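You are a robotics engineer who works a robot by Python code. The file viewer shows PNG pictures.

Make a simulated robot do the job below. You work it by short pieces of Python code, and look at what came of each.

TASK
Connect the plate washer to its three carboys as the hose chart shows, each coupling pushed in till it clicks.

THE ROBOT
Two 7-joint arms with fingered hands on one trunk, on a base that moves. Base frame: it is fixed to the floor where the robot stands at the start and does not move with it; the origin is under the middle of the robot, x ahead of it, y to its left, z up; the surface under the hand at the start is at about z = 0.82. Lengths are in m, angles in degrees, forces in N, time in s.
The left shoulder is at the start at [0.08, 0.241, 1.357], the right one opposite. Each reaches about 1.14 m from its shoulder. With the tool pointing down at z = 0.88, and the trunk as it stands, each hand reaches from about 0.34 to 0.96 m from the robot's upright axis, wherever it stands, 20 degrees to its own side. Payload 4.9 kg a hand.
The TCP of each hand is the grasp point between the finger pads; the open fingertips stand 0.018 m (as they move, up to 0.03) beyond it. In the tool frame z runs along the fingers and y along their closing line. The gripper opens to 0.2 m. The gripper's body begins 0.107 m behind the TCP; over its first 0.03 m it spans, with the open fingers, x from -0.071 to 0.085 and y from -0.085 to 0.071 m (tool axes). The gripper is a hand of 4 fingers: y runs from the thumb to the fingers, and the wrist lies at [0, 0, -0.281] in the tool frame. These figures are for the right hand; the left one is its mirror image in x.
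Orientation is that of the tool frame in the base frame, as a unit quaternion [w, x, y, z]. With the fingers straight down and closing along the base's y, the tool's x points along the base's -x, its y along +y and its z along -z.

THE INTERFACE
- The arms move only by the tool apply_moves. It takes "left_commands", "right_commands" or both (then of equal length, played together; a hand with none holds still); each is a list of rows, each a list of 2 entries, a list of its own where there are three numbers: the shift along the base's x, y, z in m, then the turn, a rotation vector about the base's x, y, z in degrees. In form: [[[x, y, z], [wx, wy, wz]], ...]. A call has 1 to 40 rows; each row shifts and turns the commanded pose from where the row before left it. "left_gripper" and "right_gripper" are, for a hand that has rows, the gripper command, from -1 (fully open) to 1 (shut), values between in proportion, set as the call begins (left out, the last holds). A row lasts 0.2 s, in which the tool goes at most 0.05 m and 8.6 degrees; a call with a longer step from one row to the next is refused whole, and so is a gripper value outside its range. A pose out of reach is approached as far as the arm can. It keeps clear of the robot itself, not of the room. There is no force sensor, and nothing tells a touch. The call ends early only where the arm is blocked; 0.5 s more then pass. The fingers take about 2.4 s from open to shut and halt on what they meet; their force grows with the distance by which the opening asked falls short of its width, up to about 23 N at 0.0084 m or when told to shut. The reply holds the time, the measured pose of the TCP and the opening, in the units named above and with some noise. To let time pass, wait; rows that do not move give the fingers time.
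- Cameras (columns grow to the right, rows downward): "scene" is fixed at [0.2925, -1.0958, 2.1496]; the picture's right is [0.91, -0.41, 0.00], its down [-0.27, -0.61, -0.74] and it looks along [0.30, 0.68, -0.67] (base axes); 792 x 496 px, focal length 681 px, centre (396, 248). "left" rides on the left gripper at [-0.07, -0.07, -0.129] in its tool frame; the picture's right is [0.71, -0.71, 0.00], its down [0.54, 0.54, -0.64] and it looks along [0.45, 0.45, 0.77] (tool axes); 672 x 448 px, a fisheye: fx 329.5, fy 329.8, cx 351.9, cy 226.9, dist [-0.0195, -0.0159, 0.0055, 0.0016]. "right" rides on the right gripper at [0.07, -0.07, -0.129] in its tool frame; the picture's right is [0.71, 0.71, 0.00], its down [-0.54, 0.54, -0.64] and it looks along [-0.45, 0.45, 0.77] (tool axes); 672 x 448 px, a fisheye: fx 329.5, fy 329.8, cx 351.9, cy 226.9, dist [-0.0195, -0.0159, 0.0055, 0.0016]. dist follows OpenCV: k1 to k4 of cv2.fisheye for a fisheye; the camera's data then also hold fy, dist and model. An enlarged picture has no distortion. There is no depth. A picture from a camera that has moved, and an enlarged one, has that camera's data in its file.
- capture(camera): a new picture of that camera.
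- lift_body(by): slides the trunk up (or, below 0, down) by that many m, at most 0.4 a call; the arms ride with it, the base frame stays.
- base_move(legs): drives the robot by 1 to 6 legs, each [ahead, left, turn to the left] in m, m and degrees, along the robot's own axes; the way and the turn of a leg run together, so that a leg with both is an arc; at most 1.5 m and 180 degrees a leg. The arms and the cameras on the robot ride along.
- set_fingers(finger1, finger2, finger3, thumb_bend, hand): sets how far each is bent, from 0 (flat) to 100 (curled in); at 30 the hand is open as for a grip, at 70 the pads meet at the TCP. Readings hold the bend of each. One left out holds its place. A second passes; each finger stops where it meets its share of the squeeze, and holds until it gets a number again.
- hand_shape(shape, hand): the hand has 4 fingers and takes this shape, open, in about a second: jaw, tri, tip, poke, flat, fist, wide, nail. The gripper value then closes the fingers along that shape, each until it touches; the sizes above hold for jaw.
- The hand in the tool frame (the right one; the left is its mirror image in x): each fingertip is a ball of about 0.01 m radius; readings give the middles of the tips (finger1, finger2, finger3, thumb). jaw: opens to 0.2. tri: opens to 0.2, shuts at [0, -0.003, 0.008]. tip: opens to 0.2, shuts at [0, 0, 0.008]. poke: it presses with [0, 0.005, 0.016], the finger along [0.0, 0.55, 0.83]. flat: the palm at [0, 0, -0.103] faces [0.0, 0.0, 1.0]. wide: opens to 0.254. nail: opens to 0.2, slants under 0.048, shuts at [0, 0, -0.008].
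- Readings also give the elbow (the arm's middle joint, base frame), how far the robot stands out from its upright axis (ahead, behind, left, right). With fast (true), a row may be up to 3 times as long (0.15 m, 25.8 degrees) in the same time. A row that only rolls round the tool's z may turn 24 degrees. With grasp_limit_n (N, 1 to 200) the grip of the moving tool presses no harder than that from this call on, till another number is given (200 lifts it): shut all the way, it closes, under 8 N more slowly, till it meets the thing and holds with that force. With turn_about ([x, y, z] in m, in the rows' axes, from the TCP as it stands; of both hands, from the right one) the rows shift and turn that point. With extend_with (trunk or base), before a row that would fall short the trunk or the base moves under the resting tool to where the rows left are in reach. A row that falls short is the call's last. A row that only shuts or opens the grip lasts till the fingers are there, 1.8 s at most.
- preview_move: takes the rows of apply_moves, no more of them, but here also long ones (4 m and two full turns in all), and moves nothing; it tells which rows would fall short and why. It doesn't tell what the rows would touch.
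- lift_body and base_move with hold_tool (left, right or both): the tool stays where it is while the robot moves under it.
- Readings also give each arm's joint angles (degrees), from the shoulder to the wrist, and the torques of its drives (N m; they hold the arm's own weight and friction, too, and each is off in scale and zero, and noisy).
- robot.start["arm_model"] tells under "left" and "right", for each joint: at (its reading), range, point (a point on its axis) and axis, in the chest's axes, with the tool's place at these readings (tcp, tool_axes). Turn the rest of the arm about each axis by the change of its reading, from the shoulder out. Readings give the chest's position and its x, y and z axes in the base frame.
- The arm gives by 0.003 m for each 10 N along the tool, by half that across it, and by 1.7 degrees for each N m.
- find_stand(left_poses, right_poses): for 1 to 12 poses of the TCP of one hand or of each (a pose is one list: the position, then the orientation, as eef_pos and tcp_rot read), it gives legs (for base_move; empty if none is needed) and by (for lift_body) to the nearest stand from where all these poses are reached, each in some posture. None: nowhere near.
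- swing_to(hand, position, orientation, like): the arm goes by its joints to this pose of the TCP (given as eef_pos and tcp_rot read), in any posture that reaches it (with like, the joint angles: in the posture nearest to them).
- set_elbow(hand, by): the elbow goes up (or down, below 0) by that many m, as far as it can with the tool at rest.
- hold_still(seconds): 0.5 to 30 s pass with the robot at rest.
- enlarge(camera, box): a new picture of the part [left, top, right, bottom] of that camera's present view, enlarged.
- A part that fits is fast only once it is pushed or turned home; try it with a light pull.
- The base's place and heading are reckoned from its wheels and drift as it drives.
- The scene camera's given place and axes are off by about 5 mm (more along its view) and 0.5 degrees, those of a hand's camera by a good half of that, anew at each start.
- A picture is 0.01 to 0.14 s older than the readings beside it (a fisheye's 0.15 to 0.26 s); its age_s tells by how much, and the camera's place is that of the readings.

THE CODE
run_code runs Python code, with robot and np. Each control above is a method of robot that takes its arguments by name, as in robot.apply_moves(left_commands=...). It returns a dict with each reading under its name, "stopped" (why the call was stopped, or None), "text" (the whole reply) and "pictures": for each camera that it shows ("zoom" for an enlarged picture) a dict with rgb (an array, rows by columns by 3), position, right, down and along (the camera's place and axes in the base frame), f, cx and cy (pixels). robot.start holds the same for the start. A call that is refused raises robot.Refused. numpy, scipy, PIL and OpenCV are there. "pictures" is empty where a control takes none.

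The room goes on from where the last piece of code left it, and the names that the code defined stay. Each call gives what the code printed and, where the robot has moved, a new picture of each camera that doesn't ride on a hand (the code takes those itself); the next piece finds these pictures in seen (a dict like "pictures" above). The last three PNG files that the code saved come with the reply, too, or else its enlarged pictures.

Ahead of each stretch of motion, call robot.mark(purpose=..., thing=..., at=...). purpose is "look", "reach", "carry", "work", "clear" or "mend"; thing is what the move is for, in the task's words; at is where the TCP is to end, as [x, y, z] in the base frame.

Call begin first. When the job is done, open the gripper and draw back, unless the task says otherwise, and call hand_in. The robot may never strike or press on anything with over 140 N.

Request:
begin()

```text
The code runs in /workdir/runs/start0.
clock: 0.0
left_eef_pos: [0.4448, 0.5931, 1.1253]
left_tcp_rot: [-0.001, 0.0, 1.0, 0.0]
left_opening: 0.1999
left_shape: jaw
left_bend: [30.0, 30.0, 30.0, 30.0]
left_fingertips: [[-0.1103, -0.0002, 0.0078], [-0.0007, 0.1101, 0.0079], [0.1094, 0.0006, 0.0079], [-0.0003, -0.1095, 0.0082]]
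left_joint angles: [-12.0, 95.6, 86.7, 119.4, -96.2, -90.2, -17.6]
left_joint torques: [-1.7, 28.42, -13.72, -3.24, 0.25, -0.32, -0.77]
left_elbow: [0.5254, 0.1858, 1.4023]
right_eef_pos: [0.7301, -0.3273, 1.2204]
right_tcp_rot: [-0.001, 0.0, 1.0, 0.001]
right_opening: 0.2002
right_shape: jaw
right_bend: [30.0, 30.0, 30.0, 30.0]
right_fingertips: [[0.1088, 0.0001, 0.0088], [-0.0002, 0.1087, 0.0077], [-0.1093, 0.001, 0.0078], [-0.0005, -0.1098, 0.0084]]
right_joint angles: [46.9, 84.2, -64.4, 90.6, 83.7, -115.4, -49.1]
right_joint torques: [1.02, 33.16, 15.27, 3.03, -0.38, -0.06, -0.03]
right_elbow: [0.4124, -0.541, 1.3306]
trunk travel left (down, up): [-0.375, 0.465]
robot x, y, heading: [-0.0014, 0.0033, 0.2]
stands out: [0.85, 0.3, 0.715, 0.633]
chest position: [0.0059, -0.0008, 1.3571]
chest axes: [[1.0, 0.0, -0.005], [0.0, 1.0, 0.0005], [0.005, -0.0005, 1.0]]
at 0 s; pictures: scene
```

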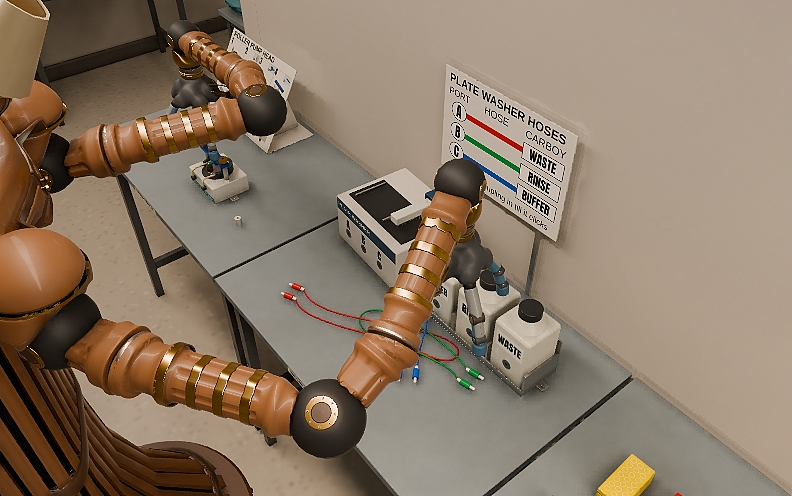

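```python
from PIL import Image
import cv2, json
print(robot.start.keys())
print(robot.start['arm_model'])
def save(p,name):
    Image.fromarray(p['rgb']).save(name)
r=robot.enlarge(camera='scene',box=[430,50,590,250]); save(r['pictures']['zoom'],'a.png')
print({k:v for k,v in r['pictures']['zoom'].items() if k!='rgb'}, r['pictures']['zoom']['rgb'].shape)
r=robot.capture(camera='right'); save(r['pictures']['right'],'b.png'); R0=r['pictures']['right']
print({k:v for k,v in R0.items() if k!='rgb'})
r=robot.enlarge(camera='scene',box=[260,160,580,420]); save(r['pictures']['zoom'],'c.png')
```

```text
dict_keys(['stopped', 'text', 'clock', 'left_eef_pos', 'left_tcp_rot', 'left_opening', 'left_shape', 'left_bend', 'left_fingertips', 'left_joint angles', 'left_joint torques', 'left_elbow', 'right_eef_pos', 'right_tcp_rot', 'right_opening', 'right_shape', 'right_bend', 'right_fingertips', 'right_joint angles', 'right_joint torques', 'right_elbow', 'trunk travel left (down, up)', 'robot x, y, heading', 'stands out', 'chest position', 'chest axes', 'pictures', 'arm_model'])
{'left': {'at': [-12.0, 95.57, 86.7, 119.41, -96.25, -90.21, -17.63], 'range': [[-107.0, 107.0], [-66.0, 124.0], [-147.0, 147.0], [2.0, 147.0], [-164.0, 164.0], [-115.0, 115.0], [-172.0, 172.0]], 'point': [[0.0726, 0.2417, 0.1107], [0.0732, 0.2416, 0.0004], [0.2037, 0.2138, 0.0141], [0.5167, 0.1896, 0.0484], [0.516, 0.3279, 0.0533], [0.4312, 0.5955, 0.0534], [0.4318, 0.5955, -0.0166]], 'axis': [[-0.005, 0.0005, 1.0], [-0.2079, -0.9781, -0.0006], [-0.973, 0.2069, -0.102], [-0.1118, -0.0358, 0.9931], [0.302, -0.9533, -0.0003], [0.9533, 0.302, 0.0085], [-0.0091, 0.0005, 1.0]], 'slides': [False, False, False, False, False, False, False], 'tcp': [0.4338, 0.5953, -0.2273], 'tool_axes': [[-1.0, 0.0009, -0.0091], [0.0009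, 1.0, -0.0005], [0.0091, -0.0005, -1.0]]}, 'right': {'at': [46.86, 84.23, -64.39, 90.58, 83.68, -115.4, -49.08], 'range': [[-107.0, 107.0], [-66.0, 124.0], [-147.0, 147.0], [2.0, 147.0], [-164.0, 164.0], [-115.0, 115.0], [-172.0, 172.0]], 'point': [[0.0726, -0.2402, 0.1109], [0.0732, -0.2403, 0.0006], [0.1645, -0.3377, -0.0123], [0.406, -0.5408, -0.0247], [0.5241, -0.4923, 0.0288], [0.7146, -0.326, 0.1507], [0.7152, -0.3261, 0.0807]], 'axis': [[0.005, -0.0005, -1.0], [-0.7297, -0.6838, -0.0033], [0.6808, -0.7261, -0.0968], [-0.2579, -0.3613, 0.8961], [0.6786, 0.5924, 0.4342], [0.6552, -0.7554, 0.0068], [0.0089, -0.0013, -1.0]], 'slides': [False, False, False, False, False, False, False], 'tcp': [0.7171, -0.3264, -0.13], 'tool_axes': [[-1.0, -0.0003, -0.0089], [-0.0003, 1.0, -0.0013], [0.0089, -0.0013, -1.0]]}}
{'position': array([ 0.2925, -1.0958,  2.1496]), 'right': array([ 0.9135, -0.4069,  0.    ]), 'down': array([-0.2717, -0.61  , -0.7444]), 'along': array([ 0.3029,  0.6799, -0.6678]), 'f': 1689.8, 'cx': 113.3, 'cy': 491.0, 'age_s': 0.118} (496, 792, 3)
{'position': array([ 0.6599, -0.3973,  1.3479]), 'right': array([-7.080e-01,  7.062e-01,  2.000e-04]), 'down': array([0.541 , 0.5422, 0.6428]), 'along': array([ 0.4539,  0.4553, -0.766 ]), 'f': 329.5, 'cx': 351.9, 'cy': 226.9, 'fy': 329.8, 'dist': array([-0.0195, -0.0159,  0.0055,  0.0016]), 'model': 'fisheye', 'age_s': 0.159}
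at 0 s; pictures: a.png, b.png, c.png
```

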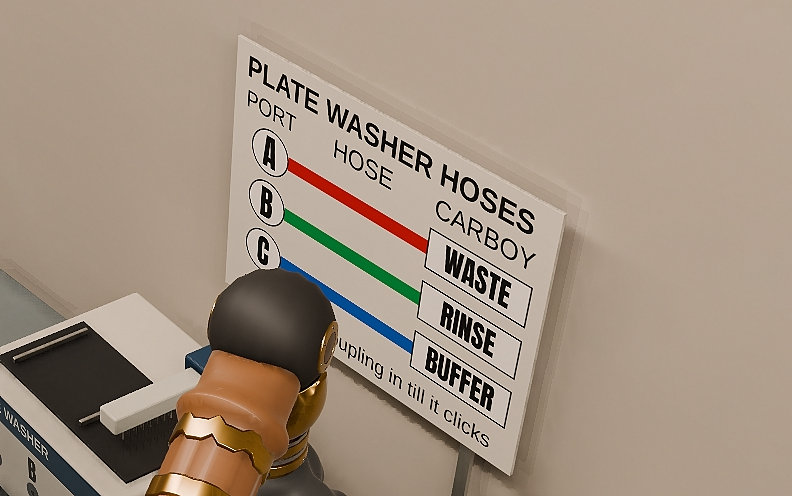

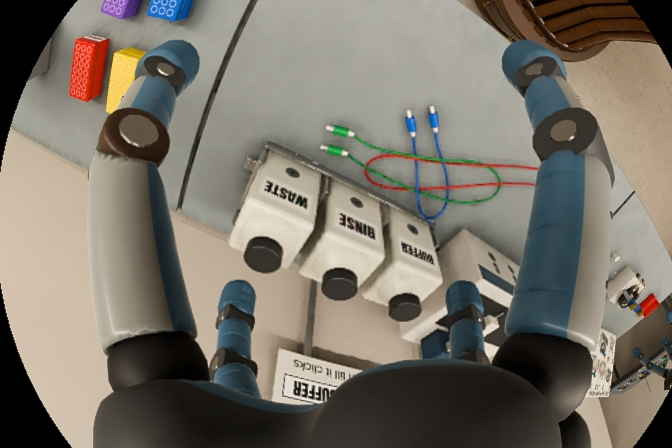

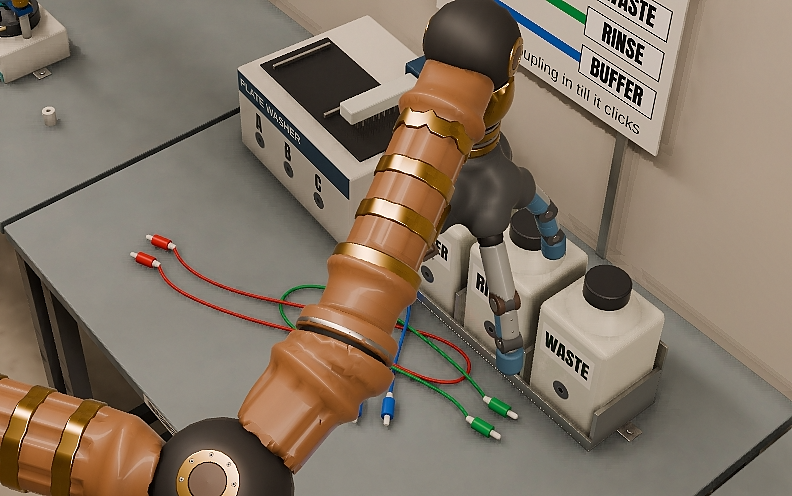

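```python
P={}
def zoom(cam,box,name):
    r=robot.enlarge(camera=cam,box=box); p=r['pictures']['zoom']; save(p,name+'.png'); P[name]=p; return p
def cap(cam,name):
    r=robot.capture(camera=cam); p=r['pictures'][cam]; save(p,name+'.png'); P[name]=p; return p
P['R0']=R0
zoom('right',[310,90,560,240],'r0z')
zoom('scene',[270,260,402,342],'s_red')
cap('left','L0')
```

```text
at 0 s; pictures: r0z.png, s_red.png, L0.png
```

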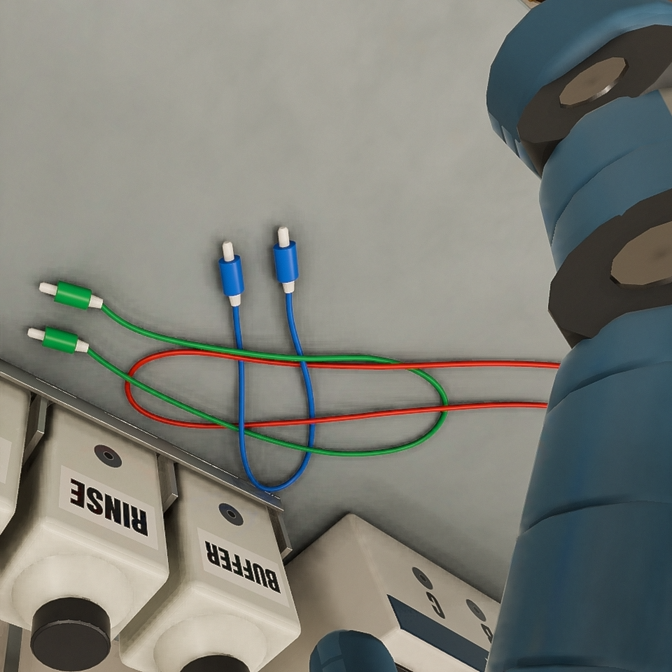

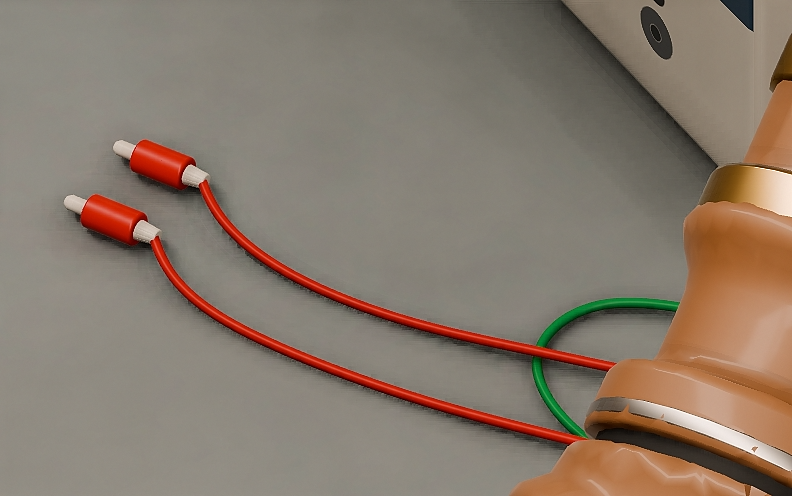

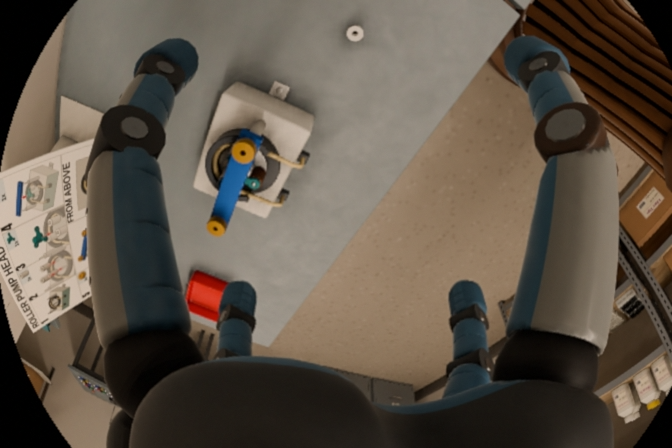

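```python
zoom('scene',[310,200,442,282],'s_ports')
zoom('scene',[390,320,522,402],'s_green')
zoom('right',[230,140,450,290],'r0z2')
```

```text
at 0 s; pictures: s_ports.png, s_green.png, r0z2.png
```

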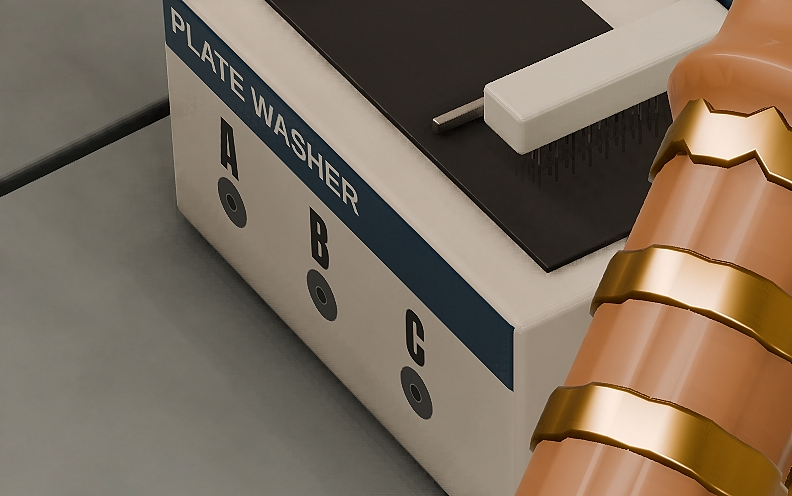

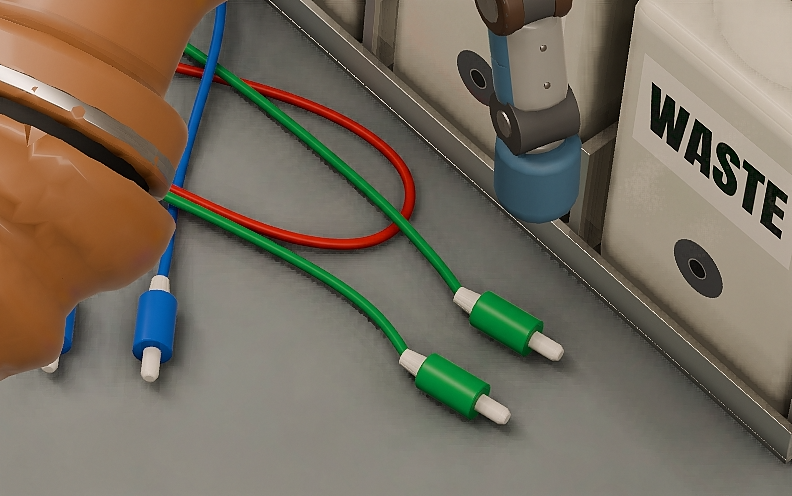

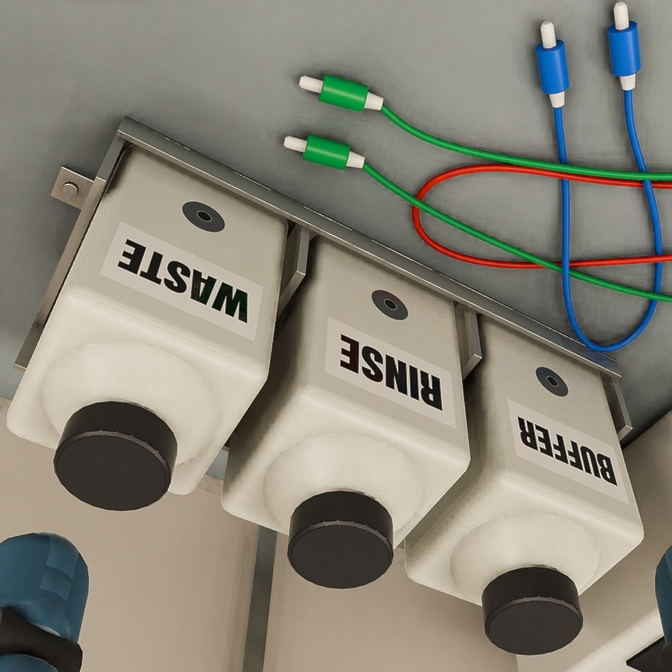

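```python
from scipy.spatial.transform import Rotation as Rot
np.set_printoptions(precision=4,suppress=True)
def ray(p,u,v):
    fy=p.get('fy',p['f'])
    x=(u-p['cx'])/p['f']; y=(v-p['cy'])/fy
    if p.get('model')=='fisheye':
        K=np.array([[p['f'],0,p['cx']],[0,fy,p['cy']],[0,0,1.]])
        td=np.hypot(x,y); k=p['dist']; t=td
        for _ in range(20):
            t=td/(1+k[0]*t**2+k[1]*t**4+k[2]*t**6+k[3]*t**8)
        s=np.sin(t)/max(td,1e-9); d=x*s*np.array(p['right'])+y*s*np.array(p['down'])+np.cos(t)*np.array(p['along'])
    else:
        d=x*np.array(p['right'])+y*np.array(p['down'])+np.array(p['along'])
    return np.array(p['position']),d/np.linalg.norm(d)
def proj(p,X):
    d=np.array(X)-p['position']; x,y,z=d@p['right'],d@p['down'],d@p['along']
    fy=p.get('fy',p['f'])
    if p.get('model')=='fisheye':
        r=np.hypot(x,y); t=np.arctan2(r,z); k=p['dist']; td=t*(1+k[0]*t**2+k[1]*t**4+k[2]*t**6+k[3]*t**8)
        return np.array([p['cx']+p['f']*td*x/r,p['cy']+fy*td*y/r])
    return np.array([p['cx']+p['f']*x/z,p['cy']+fy*y/z])
def onz(p,u,v,z):
    o,d=ray(p,u,v); return o+d*(z-o[2])/d[2]
def tri(*obs):
    A=np.zeros((3,3));b=np.zeros(3);rs=[]
    for n,u,v in obs:
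        o,d=ray(P[n] if isinstance(n,str) else n,u,v);M=np.eye(3)-np.outer(d,d);A+=M;b+=M@o;rs.append((o,M))
    X=np.linalg.solve(A,b); return X,[round(float(np.linalg.norm(M@(X-o))),4) for o,M in rs]
print({k:v for k,v in P['r0z'].items() if k!='rgb'})
print('waste',tri(('s_green',698,268),('r0z2',204,216)))
print('rinse',tri(('s_green',478,79),('r0z2',390,305)))
print('C',tri(('s_ports',416,393),('r0z',423,578)))
print('B',tri(('s_ports',321,295),('r0z',477,612)))
print('g1 tip',tri(('s_green',509,417),('r0z2',300,81)))
print('g1 back',tri(('s_green',404,357),('r0z2',382,104)))
print('g2 tip',tri(('s_green',563,354),('r0z2',284,142)))
print('g2 back',tri(('s_green',458,295),('r0z2',363,162)))
print('b1 tip',tri(('s_green',149,380),('r0z2',547,23)))
print('b1 back',tri(('s_green',161,277),('r0z2',558,106)))
zoom('right',[355,140,455,230],'r0x1')
zoom('right',[420,140,520,230],'r0x2')
zoom('right',[390,90,460,160],'r0x3')
```

```text
{'position': array([ 0.6599, -0.3973,  1.3479]), 'right': array([-0.708 ,  0.7062,  0.0002]), 'down': array([0.541 , 0.5422, 0.6428]), 'along': array([ 0.4539,  0.4553, -0.766 ]), 'f': 712.5, 'cx': 96.9, 'cy': 508.3, 'age_s': 0.159}
waste (array([ 0.9517, -0.2594,  0.8415]), [0.0057, 0.0057])
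rinse (array([ 0.9307, -0.1162,  0.8159]), [0.0062, 0.0062])
C (array([0.7662, 0.0761, 0.952 ]), [0.0043, 0.0043])
B (array([0.7594, 0.1705, 0.9329]), [0.0046, 0.0046])
g1 tip (array([ 0.8585, -0.2703,  0.8098]), [0.0078, 0.0078])
g1 back (array([ 0.8333, -0.2274,  0.8121]), [0.0079, 0.0079])
g2 tip (array([ 0.8977, -0.2477,  0.8013]), [0.0071, 0.0071])
g2 back (array([ 0.8716, -0.2046,  0.804 ]), [0.0076, 0.0076])
b1 tip (array([ 0.7284, -0.2081,  0.8364]), [0.0079, 0.0079])
b1 back (array([ 0.7514, -0.1707,  0.846 ]), [0.0077, 0.0077])
at 0 s; pictures: r0x1.png, r0x2.png, r0x3.png
```

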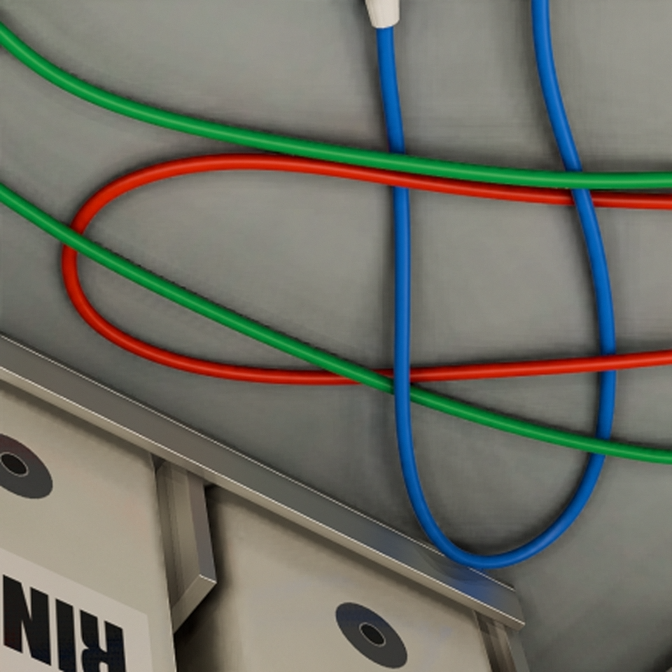

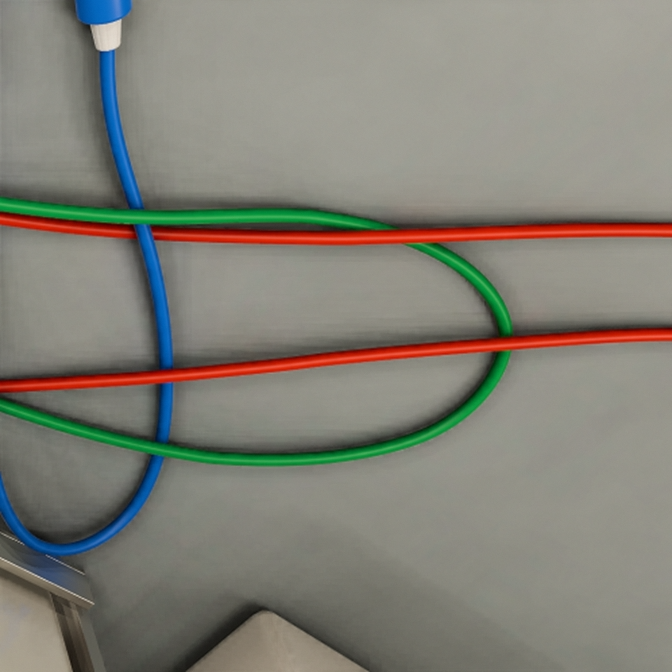

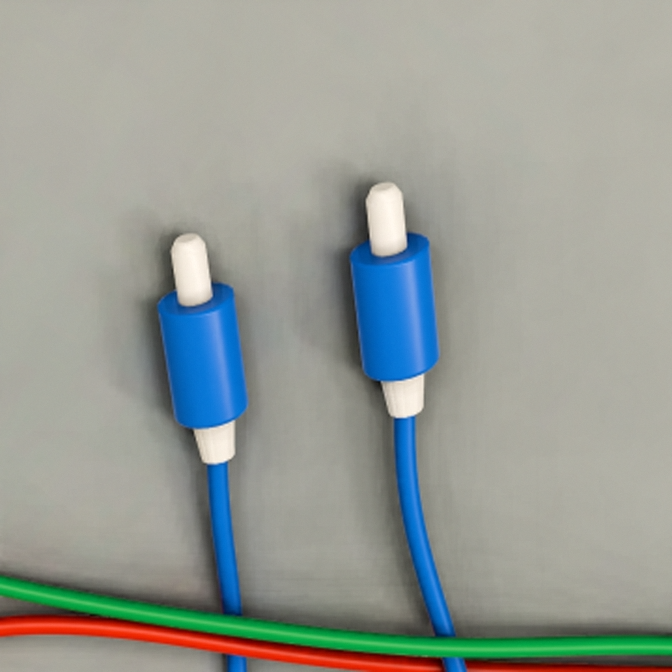

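```python
def projv(p,X):
    d=X-np.array(p['position']); x,y,z=d@p['right'],d@p['down'],d@p['along']
    fy=p.get('fy',p['f'])
    if p.get('model')=='fisheye':
        r=np.hypot(x,y)+1e-12; t=np.arctan2(r,z); k=p['dist']; td=t*(1+k[0]*t**2+k[1]*t**4+k[2]*t**6+k[3]*t**8)
        return p['cx']+p['f']*td*x/r,p['cy']+fy*td*y/r
    return p['cx']+p['f']*x/z,p['cy']+fy*y/z
def topmap(p,z,x0,x1,y0,y1,res,name,grid=0.05):
    xs=np.arange(x1,x0,-res); ys=np.arange(y1,y0,-res)
    Y,X=np.meshgrid(ys,xs); W=np.stack([X,Y,np.full_like(X,z)],-1)
    u,v=projv(p,W)
    im=cv2.remap(np.ascontiguousarray(p['rgb']),u.astype(np.float32),v.astype(np.float32),cv2.INTER_CUBIC)
    if grid:
        ov=im.copy()
        for gx in np.arange(np.ceil(x0/grid)*grid,x1,grid):
            r=int(round((x1-gx)/res)); cv2.line(ov,(0,r),(im.shape[1],r),(255,255,0),1); cv2.putText(im,'%.2f'%gx,(2,r-2),0,0.4,(255,255,0),1)
        for gy in np.arange(np.ceil(y0/grid)*grid,y1,grid):
            c=int(round((y1-gy)/res)); cv2.line(ov,(c,0),(c,im.shape[0]),(255,255,0),1); cv2.putText(im,'%.2f'%gy,(c+2,12),0,0.4,(255,255,0),1)
        im=cv2.addWeighted(im,0.75,ov,0.25,0)
    Image.fromarray(im).save(name); return im
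zoom('scene',[200,150,650,470],'s_all')
zoom('right',[405,150,460,205],'r0x4')
topmap(P['s_all'],0.825,0.4,1.15,-0.45,0.45,0.001,'m1.png')
topmap(P['R0'],0.825,0.4,1.15,-0.45,0.45,0.001,'m2.png')
```

```text
at 0 s; pictures: r0x4.png, m1.png, m2.png
```

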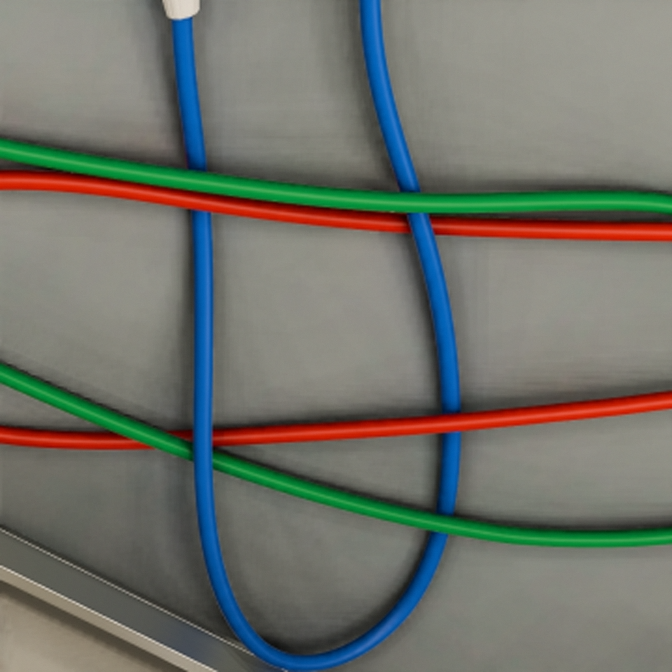

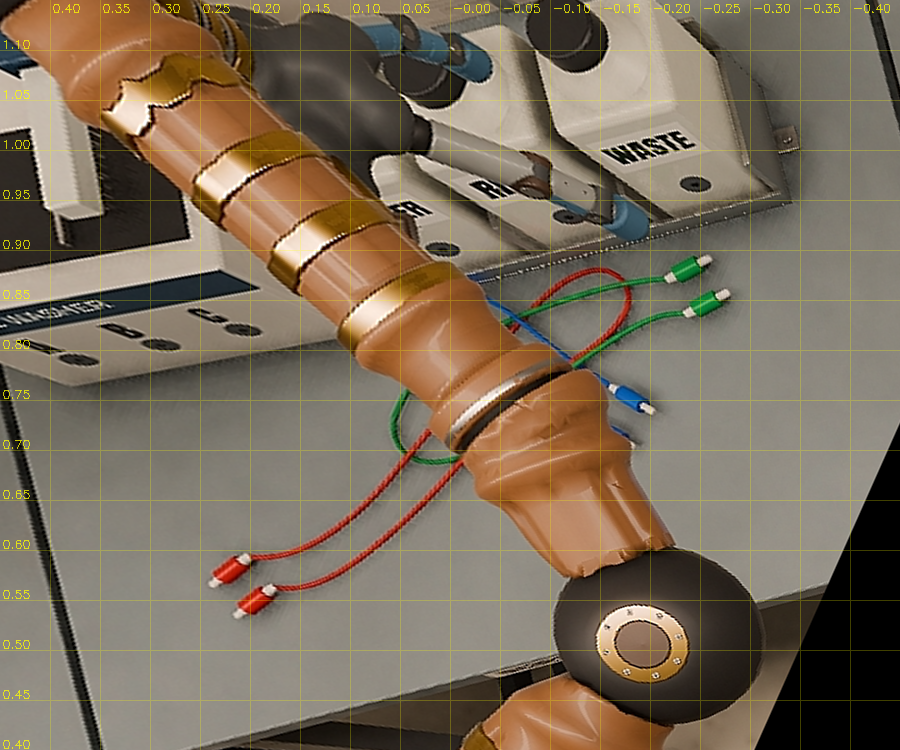

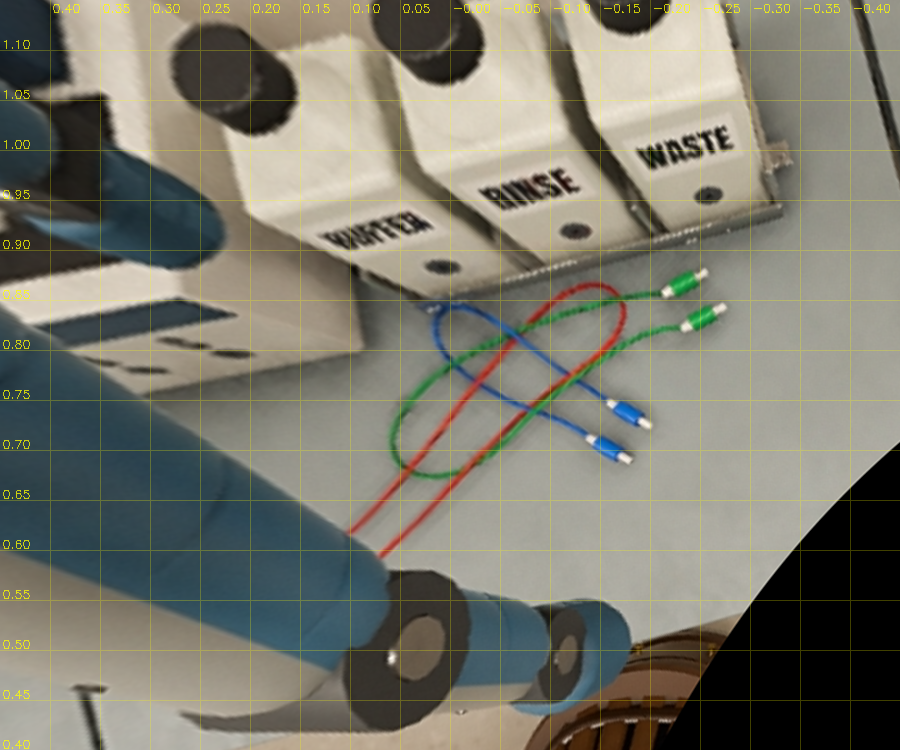

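```python
robot.mark(purpose='reach',thing='hose coupling (shape the pinch)',at=[0.73,-0.327,1.22])
r=robot.set_fingers(hand='right',finger3=100)
print(r['text'])
cap('right','t1'); zoom('scene',[410,220,560,380],'t2')
```

```text
clock: 2.0
left_eef_pos: [0.4451, 0.593, 1.125]
left_tcp_rot: [-0.001, -0.001, 1.0, 0.001]
left_opening: 0.1999
left_shape: jaw
left_bend: [30.0, 30.0, 30.0, 30.0]
left_fingertips: [[-0.1103, -0.0002, 0.0078], [-0.0007, 0.1101, 0.0079], [0.1094, 0.0006, 0.0079], [-0.0003, -0.1095, 0.0082]]
left_joint angles: [-12.1, 95.5, 86.7, 119.4, -96.2, -90.2, -17.5]
left_joint torques: [-1.5, 28.51, -13.27, -3.12, 0.3, -0.32, -0.76]
left_elbow: [0.5216, 0.1849, 1.4009]
right_eef_pos: [0.7274, -0.3277, 1.2203]
right_tcp_rot: [-0.001, 0.0, 1.0, 0.001]
right_opening: 0.1398
right_shape: fingers
right_bend: [30.0, 30.0, 60.0, 32.0]
right_fingertips: [[0.1088, 0.0001, 0.0088], [-0.0002, 0.1087, 0.0077], [-0.0346, -0.0005, 0.0109], [-0.0005, -0.1098, 0.0084]]
right_joint angles: [46.9, 84.2, -64.3, 90.8, 83.8, -115.5, -48.9]
right_joint torques: [0.28, 33.86, 14.23, 3.75, -0.23, -0.02, -0.01]
right_elbow: [0.412, -0.5462, 1.3298]
trunk travel left (down, up): [-0.375, 0.465]
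robot x, y, heading: [-0.0014, 0.0033, 0.2]
stands out: [0.811, 0.3, 0.715, 0.634]
chest position: [0.0059, -0.0007, 1.3571]
chest axes: [[1.0, 0.0, -0.005], [0.0, 1.0, 0.0005], [0.005, -0.0005, 1.0]]
at 2 s; pictures: scene, t1.png, t2.png
```

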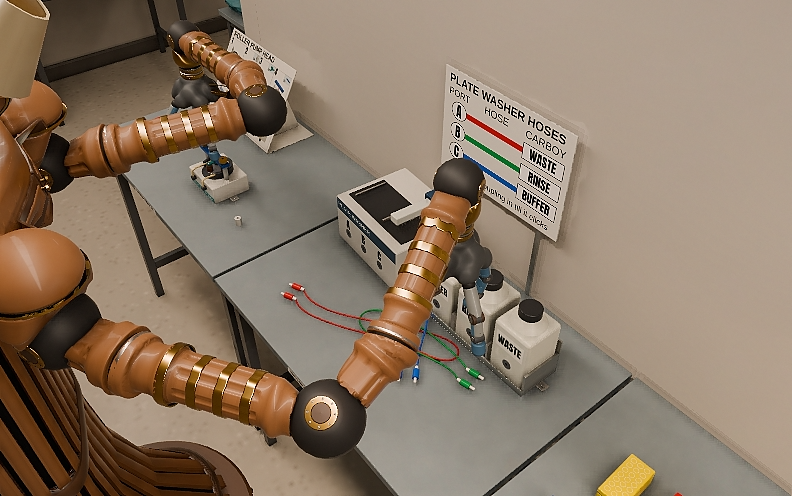

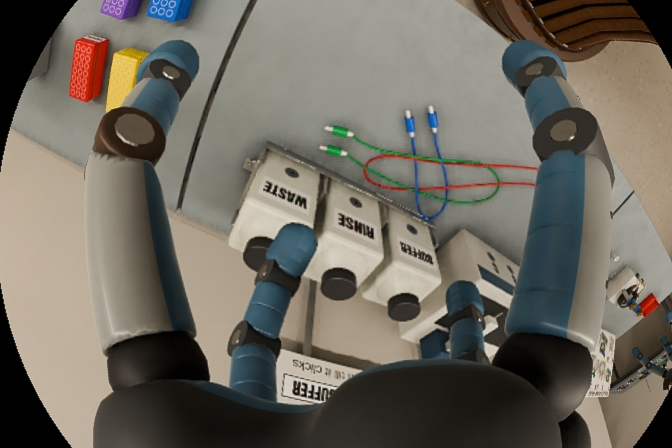

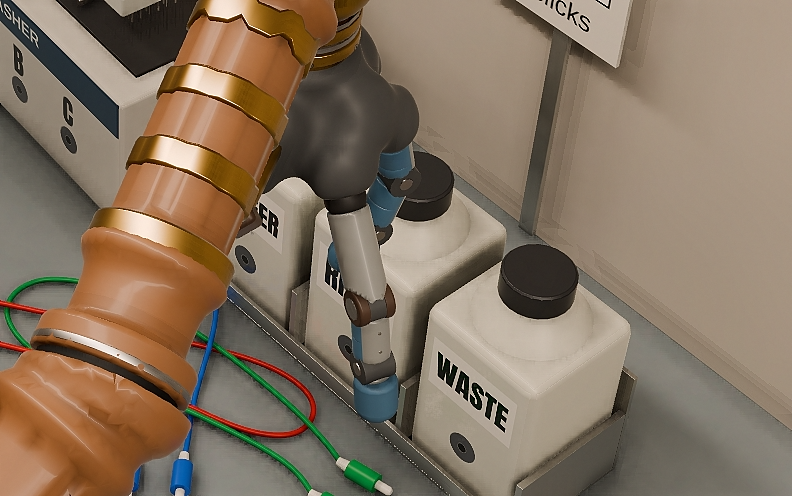

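```python
def st(r,h='right'):
    print('t',r['clock'],'stop',r['stopped'],'pos',r[h+'_eef_pos'],'q',r[h+'_tcp_rot'],'open',r[h+'_opening'],'bend',r[h+'_bend']); print(' tips',r[h+'_fingertips'],'J',r[h+'_joint angles'])
r=robot.hold_still(seconds=0.5); st(r)
cap('right','t1'); zoom('scene',[410,220,560,380],'t2')
```

```text
t 2.6 stop None pos [0.7275, -0.3277, 1.2202] q [-0.001, 0.0, 1.0, 0.001] open 0.1398 bend [30.0, 30.0, 70.0, 32.0]
 tips [[0.1088, 0.0001, 0.0088], [-0.0002, 0.1087, 0.0077], [-0.0149, 0.0003, 0.0022], [-0.0005, -0.1098, 0.0084]] J [46.9, 84.2, -64.3, 90.8, 83.8, -115.6, -48.9]
at 3 s; pictures: scene, t1.png, t2.png
```

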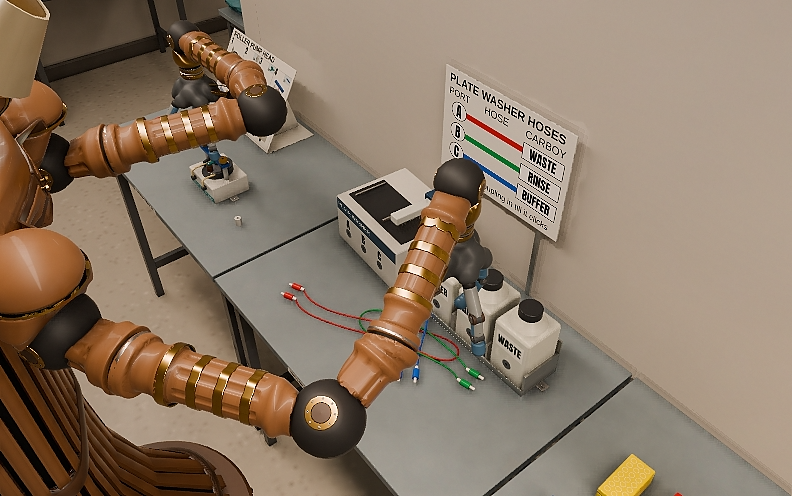

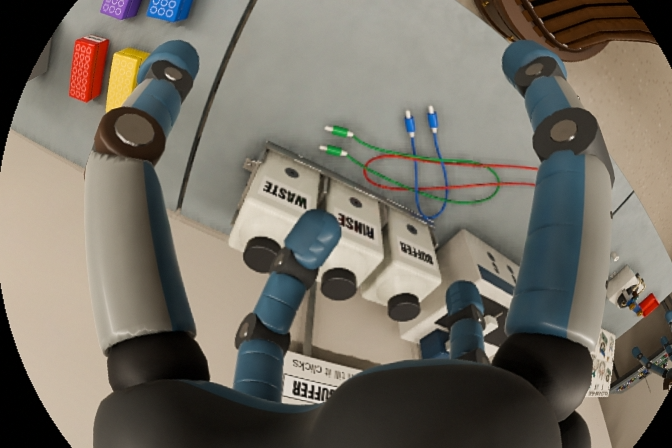

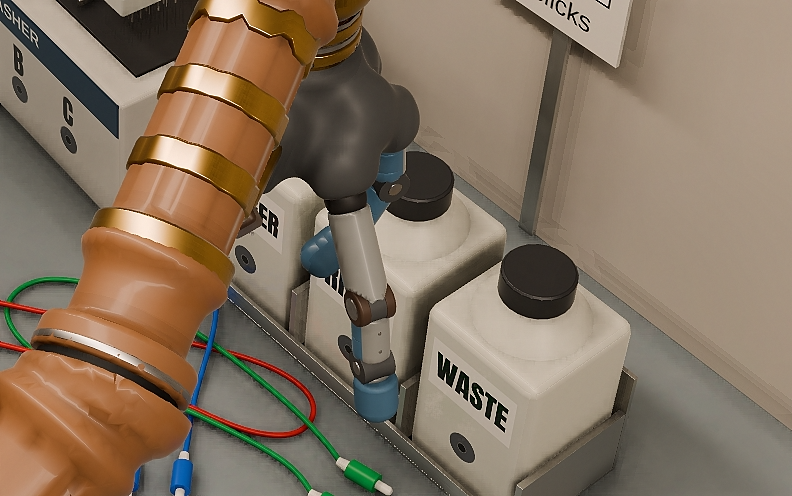

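```python
for i in range(4):
    r=robot.hold_still(seconds=0.5); print(r['clock'],r['right_bend'],r['right_fingertips'][2])
cap('right','t1'); zoom('scene',[410,220,560,380],'t2')
```

```text
3.1 [30.0, 30.0, 78.0, 32.0] [0.0016, 0.0, -0.0106]
3.6 [30.0, 30.0, 86.0, 32.0] [0.0149, -0.0012, -0.0235]
4.1 [30.0, 30.0, 93.0, 32.0] [0.0248, -0.0002, -0.0397]
4.6 [30.0, 30.0, 97.0, 32.0] [0.0269, -0.0001, -0.0507]
at 5 s; pictures: scene, t1.png, t2.png
```

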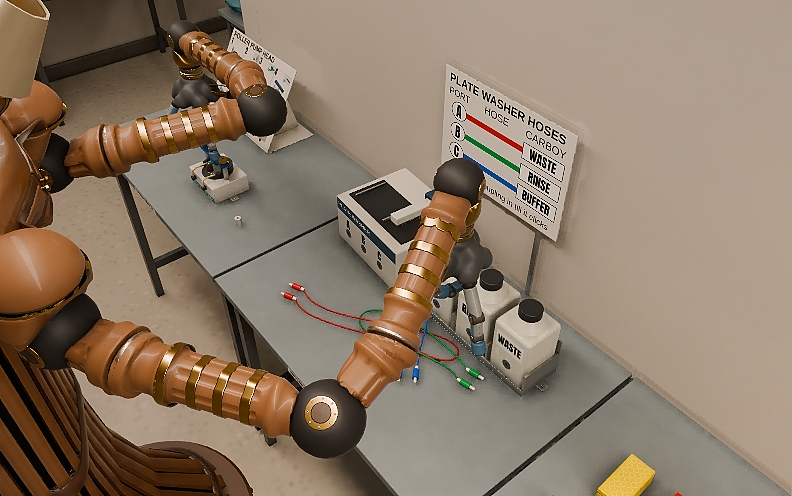

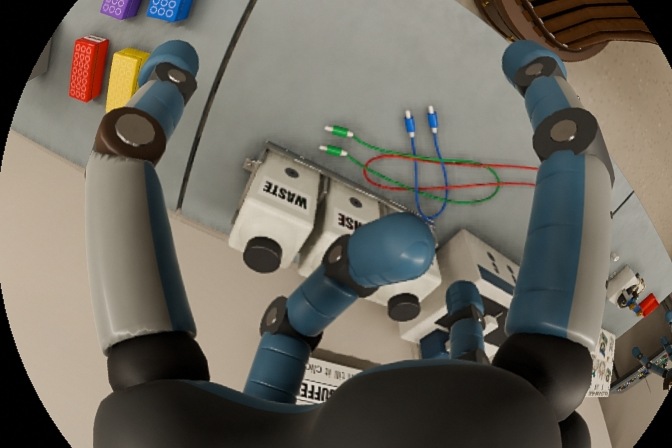

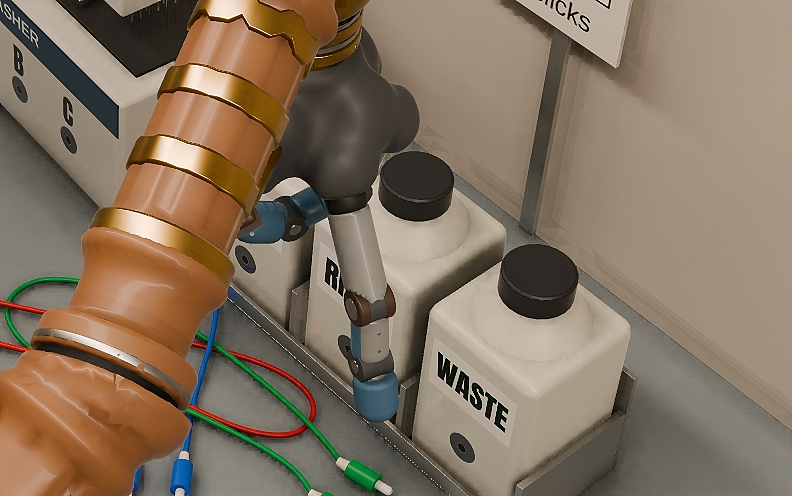

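```python
p=P['r0x3']; z=0.829
for nm,pts in {'b2':[(384,184),(388,252),(402,378),(406,416),(350,262),(430,250),(366,215),(404,212),(396,450),(415,450)]}.items():
    X=[onz(p,u,v,z) for u,v in pts]
    print(np.array(X))
    print('stem',np.linalg.norm(X[0]-X[1]),'body',np.linalg.norm(X[1]-X[2]),'relief',np.linalg.norm(X[2]-X[3]),'dia',np.linalg.norm(X[4]-X[5]),'stem dia',np.linalg.norm(X[6]-X[7]),'hose',np.linalg.norm(X[8]-X[9]))
AM=robot.start['arm_model']
def fk(h,q,full=False):
    m=AM[h]; R=np.eye(3); t=np.zeros(3); pts=[]; axs=[]
    for i in range(7):
        a=np.array(m['axis'][i]); a/=np.linalg.norm(a); pt=np.array(m['point'][i])
        pts.append(R@pt+t); axs.append(R@a)
        Ri=Rot.from_rotvec(a*np.radians(q[i]-m['at'][i])).as_matrix()
        t=R@(pt-Ri@pt)+t; R=R@Ri
    pos=R@np.array(m['tcp'])+t; Rt=R@np.array(m['tool_axes']).T
    return (pos,Rt,np.array(pts),np.array(axs)) if full else (pos,Rt)
CH=np.array(r['chest position']); CA=np.array(r['chest axes']).T
for h in ['left','right']:
    pos,Rt,pts,axs=fk(h,r[h+'_joint angles'],True); print(h,CH+CA@pos,r[h+'_eef_pos']); print((CA@pts.T).T+CH)
# edges
p=P['s_all']
zoom('scene',[200,250,420,400],'s_edge')
p=P['s_ports']; print('washer bottom',onz(p,178,208,0.82),onz(p,440,490,0.82))
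p=P['r0z']; print('washer corner',onz(p,353,514,0.82),onz(p,500,600,0.82))
p=P['r0z2']; print('tray',onz(p,126,117,0.82),onz(p,612,358,0.82))
```

```text
[[ 0.6881 -0.1809  0.829 ]
 [ 0.6956 -0.169   0.829 ]
 [ 0.7092 -0.1447  0.829 ]
 [ 0.7135 -0.1371  0.829 ]
 [ 0.7023 -0.1728  0.829 ]
 [ 0.6892 -0.1632  0.829 ]
 [ 0.6943 -0.1784  0.829 ]
 [ 0.6885 -0.1734  0.829 ]
 [ 0.7195 -0.1322  0.829 ]
 [ 0.7166 -0.1293  0.829 ]]
stem 0.014116427960910853 body 0.027844061115571934 relief 0.008752288198095157 dia 0.016305088891188275 stem dia 0.007691787312654427 hose 0.004132414372572813
left [0.4392 0.5942 1.1276] [0.4452, 0.593, 1.125]
[[0.0791 0.2408 1.4676]
 [0.0791 0.2408 1.3573]
 [0.2096 0.2128 1.3701]
 [0.5228 0.188  1.4025]
 [0.5224 0.3263 1.4075]
 [0.4381 0.594  1.4083]
 [0.4383 0.5941 1.3383]]
right [ 0.7211 -0.3264  1.2239] [0.7276, -0.3277, 1.2202]
[[ 0.0791 -0.2411  1.4675]
 [ 0.0791 -0.2411  1.3572]
 [ 0.1703 -0.3386  1.3437]
 [ 0.4115 -0.5418  1.3299]
 [ 0.5297 -0.4931  1.3831]
 [ 0.7201 -0.3264  1.5047]
 [ 0.7203 -0.3264  1.4347]]
washer bottom [0.7667 0.3823 0.82  ] [0.8072 0.1458 0.82  ]
washer corner [0.8013 0.0978 0.82  ] [0.7549 0.3172 0.82  ]
tray [ 0.9368 -0.3303  0.82  ] [0.841  0.0271 0.82  ]
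at 5 s; pictures: s_edge.png
```

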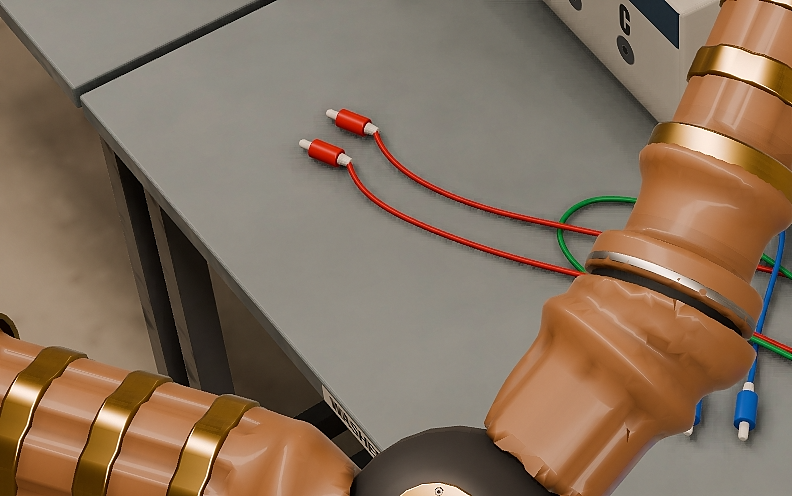

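```python
from scipy.optimize import least_squares
def toolR(h,psi,th,roll=0):
    ps,t=np.radians(psi),np.radians(th); u=np.array([np.cos(ps),np.sin(ps),0]); ez=np.array([0,0,1.])
    z=np.sin(t)*u-np.cos(t)*ez; a=np.cos(t)*u+np.sin(t)*ez
    x=-a if h=='left' else a
    R=np.stack([x,np.cross(z,x),z],1)
    return Rot.from_rotvec(u*np.radians(roll)).as_matrix()@R
def quat(R):
    q=Rot.from_matrix(R).as_quat(); return [float(q[3]),float(q[0]),float(q[1]),float(q[2])]
def qR(q): return Rot.from_quat([q[1],q[2],q[3],q[0]]).as_matrix()
def ik(h,pos,R,q0,ch,w=0.002,yaw=0):
    rg=np.array(AM[h]['range']); Rb=Rot.from_euler('z',yaw,degrees=True).as_matrix()@CA
    q0=np.clip(q0,rg[:,0]+0.5,rg[:,1]-0.5)
    def f(q):
        p,Rt=fk(h,q); return np.r_[(ch+Rb@p-pos)*10,Rot.from_matrix(Rb@Rt@R.T).as_rotvec()*3,w*np.radians(q-q0)]
    s=least_squares(f,q0,bounds=(rg[:,0],rg[:,1]),max_nfev=60)
    e=f(s.x); pts=fk(h,s.x,True)[2]
    return s.x,np.linalg.norm(e[:3])/10+np.linalg.norm(e[3:6])/30,(Rb@pts.T).T+ch
TH=40
poses={'g2':([0.868,-0.235,0.83],-65),'g1':([0.832,-0.255,0.83],-66),'b1':([0.735,-0.18,0.83],-122),'b2':([0.702,-0.157,0.83],-120),
'r1':([0.58,0.22,0.83],130),'r2':([0.55,0.195,0.83],130),'A':([0.74,0.305,0.87],12),'B':([0.755,0.225,0.87],12),'C':([0.772,0.145,0.87],12),
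'BUF':([0.85,-0.025,0.87],15),'RIN':([0.88,-0.15,0.87],15),'WAS':([0.912,-0.275,0.87],15)}
qL=np.array(r['left_joint angles']); qRr=np.array(r['right_joint angles'])
rng=np.random.default_rng(0)
for h,q0 in (('left',qL),('right',qRr)):
  for sh in ([0.08,-0.2,0],):
    print(h,sh)
    for k,(pp,ps) in poses.items():
        q,e,pts=ik(h,np.array(pp),toolR(h,ps,TH),q0 if h=='left' else q0+np.array([0,0,0,0,0,0,150]),CH+sh)
        print(k,q.round(0),round(e,4),'elbow',pts[3].round(2),'wrist',pts[5].round(2))
```

```text
left [0.08, -0.2, 0]
g2 [-45.  83. 124.  80. -47. -71. -32.] 0.0 elbow [ 0.5  -0.25  1.28] wrist [ 0.79 -0.07  1.05]
g1 [-49.  84. 125.  85. -45. -72. -34.] 0.0 elbow [ 0.47 -0.27  1.29] wrist [ 0.76 -0.09  1.05]
b1 [-38.  81. 121.  72. -76. -96. -72.] 0.0 elbow [ 0.52 -0.2   1.26] wrist [ 0.83 -0.03  1.05]
b2 [-40.  82. 122.  81. -76. -96. -77.] 0.0 elbow [ 0.52 -0.21  1.27] wrist [ 0.79 -0.    1.05]
r1 [-53.  52.  98. 100. -90. -84. 172.] 0.0035 elbow [ 0.4  -0.21  1.07] wrist [0.69 0.08 1.05]
r2 [-59.  52. 102. 105. -90. -83. 172.] 0.0032 elbow [ 0.37 -0.24  1.08] wrist [0.66 0.06 1.05]
A [-25.  80. 120. 114. -24. -70. -11.] 0.0 elbow [ 0.57 -0.11  1.26] wrist [0.56 0.27 1.09]
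B [-34.  83. 124. 117. -22. -63. -10.] 0.0 elbow [ 0.55 -0.18  1.28] wrist [0.58 0.19 1.09]
C [-44.  84. 125. 117. -21. -56.  -3.] 0.0 elbow [ 0.5  -0.24  1.29] wrist [0.6  0.11 1.09]
BUF [-58.  85. 122. 104. -33. -33.  23.] 0.0 elbow [ 0.42 -0.32  1.3 ] wrist [ 0.68 -0.07  1.08]
RIN [-60.  91. 128.  92. -49. -17.  38.] 0.0 elbow [ 0.41 -0.33  1.34] wrist [ 0.71 -0.2   1.08]
WAS [ -65.   85.  121.   74. -102.  -20.  102.] 0.0 elbow [ 0.38 -0.34  1.29] wrist [ 0.74 -0.32  1.08]
right [0.08, -0.2, 0]
g2 [-47.  43.  36.  57. -64. -88. 172.] 0.0 elbow [ 0.4  -0.21  1.06] wrist [ 0.79 -0.07  1.05]
g1 [-44.  35.  23.  67. -54. -96. 172.] 0.0 elbow [ 0.38 -0.25  1.01] wrist [ 0.76 -0.09  1.05]
b1 [-69.  67.  93.  84. -90. -89. 172.] 0.143 elbow [ 0.34 -0.07  1.18] wrist [ 0.75 -0.16  1.12]
b2 [-73.  66.  94.  87. -90. -90. 172.] 0.1404 elbow [ 0.32 -0.06  1.17] wrist [ 0.72 -0.13  1.12]
r1 [-19.  56. -70.  51.  90. -68.  16.] 0.0 elbow [ 0.5  -0.28  1.12] wrist [0.7  0.08 1.05]
r2 [-13.  52. -72.  63.  85. -68.  23.] 0.0 elbow [ 0.5  -0.32  1.09] wrist [0.67 0.06 1.05]
A [-49.  70. -86.  22.  38. -58. 168.] 0.0 elbow [ 0.4  -0.09  1.21] wrist [0.56 0.27 1.09]
B [-29.  64. -82.  54.  24. -71. 171.] 0.0 elbow [ 0.49 -0.21  1.17] wrist [0.58 0.19 1.09]
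C [-16.  59. -82.  70.  19. -76. 169.] 0.0 elbow [ 0.52 -0.3   1.13] wrist [0.6  0.11 1.09]
BUF [  9.  52. -82.  85.  17. -72. 152.] 0.0 elbow [ 0.52 -0.46  1.09] wrist [ 0.68 -0.07  1.09]
RIN [ 25.  48. -82.  92.  18. -70. 140.] 0.0 elbow [ 0.48 -0.54  1.06] wrist [ 0.71 -0.2   1.09]
WAS [ 38.  46. -81.  93.  23. -65. 127.] 0.0 elbow [ 0.44 -0.61  1.05] wrist [ 0.74 -0.32  1.09]
at 5 s; pictures: none, as the robot has not moved
```

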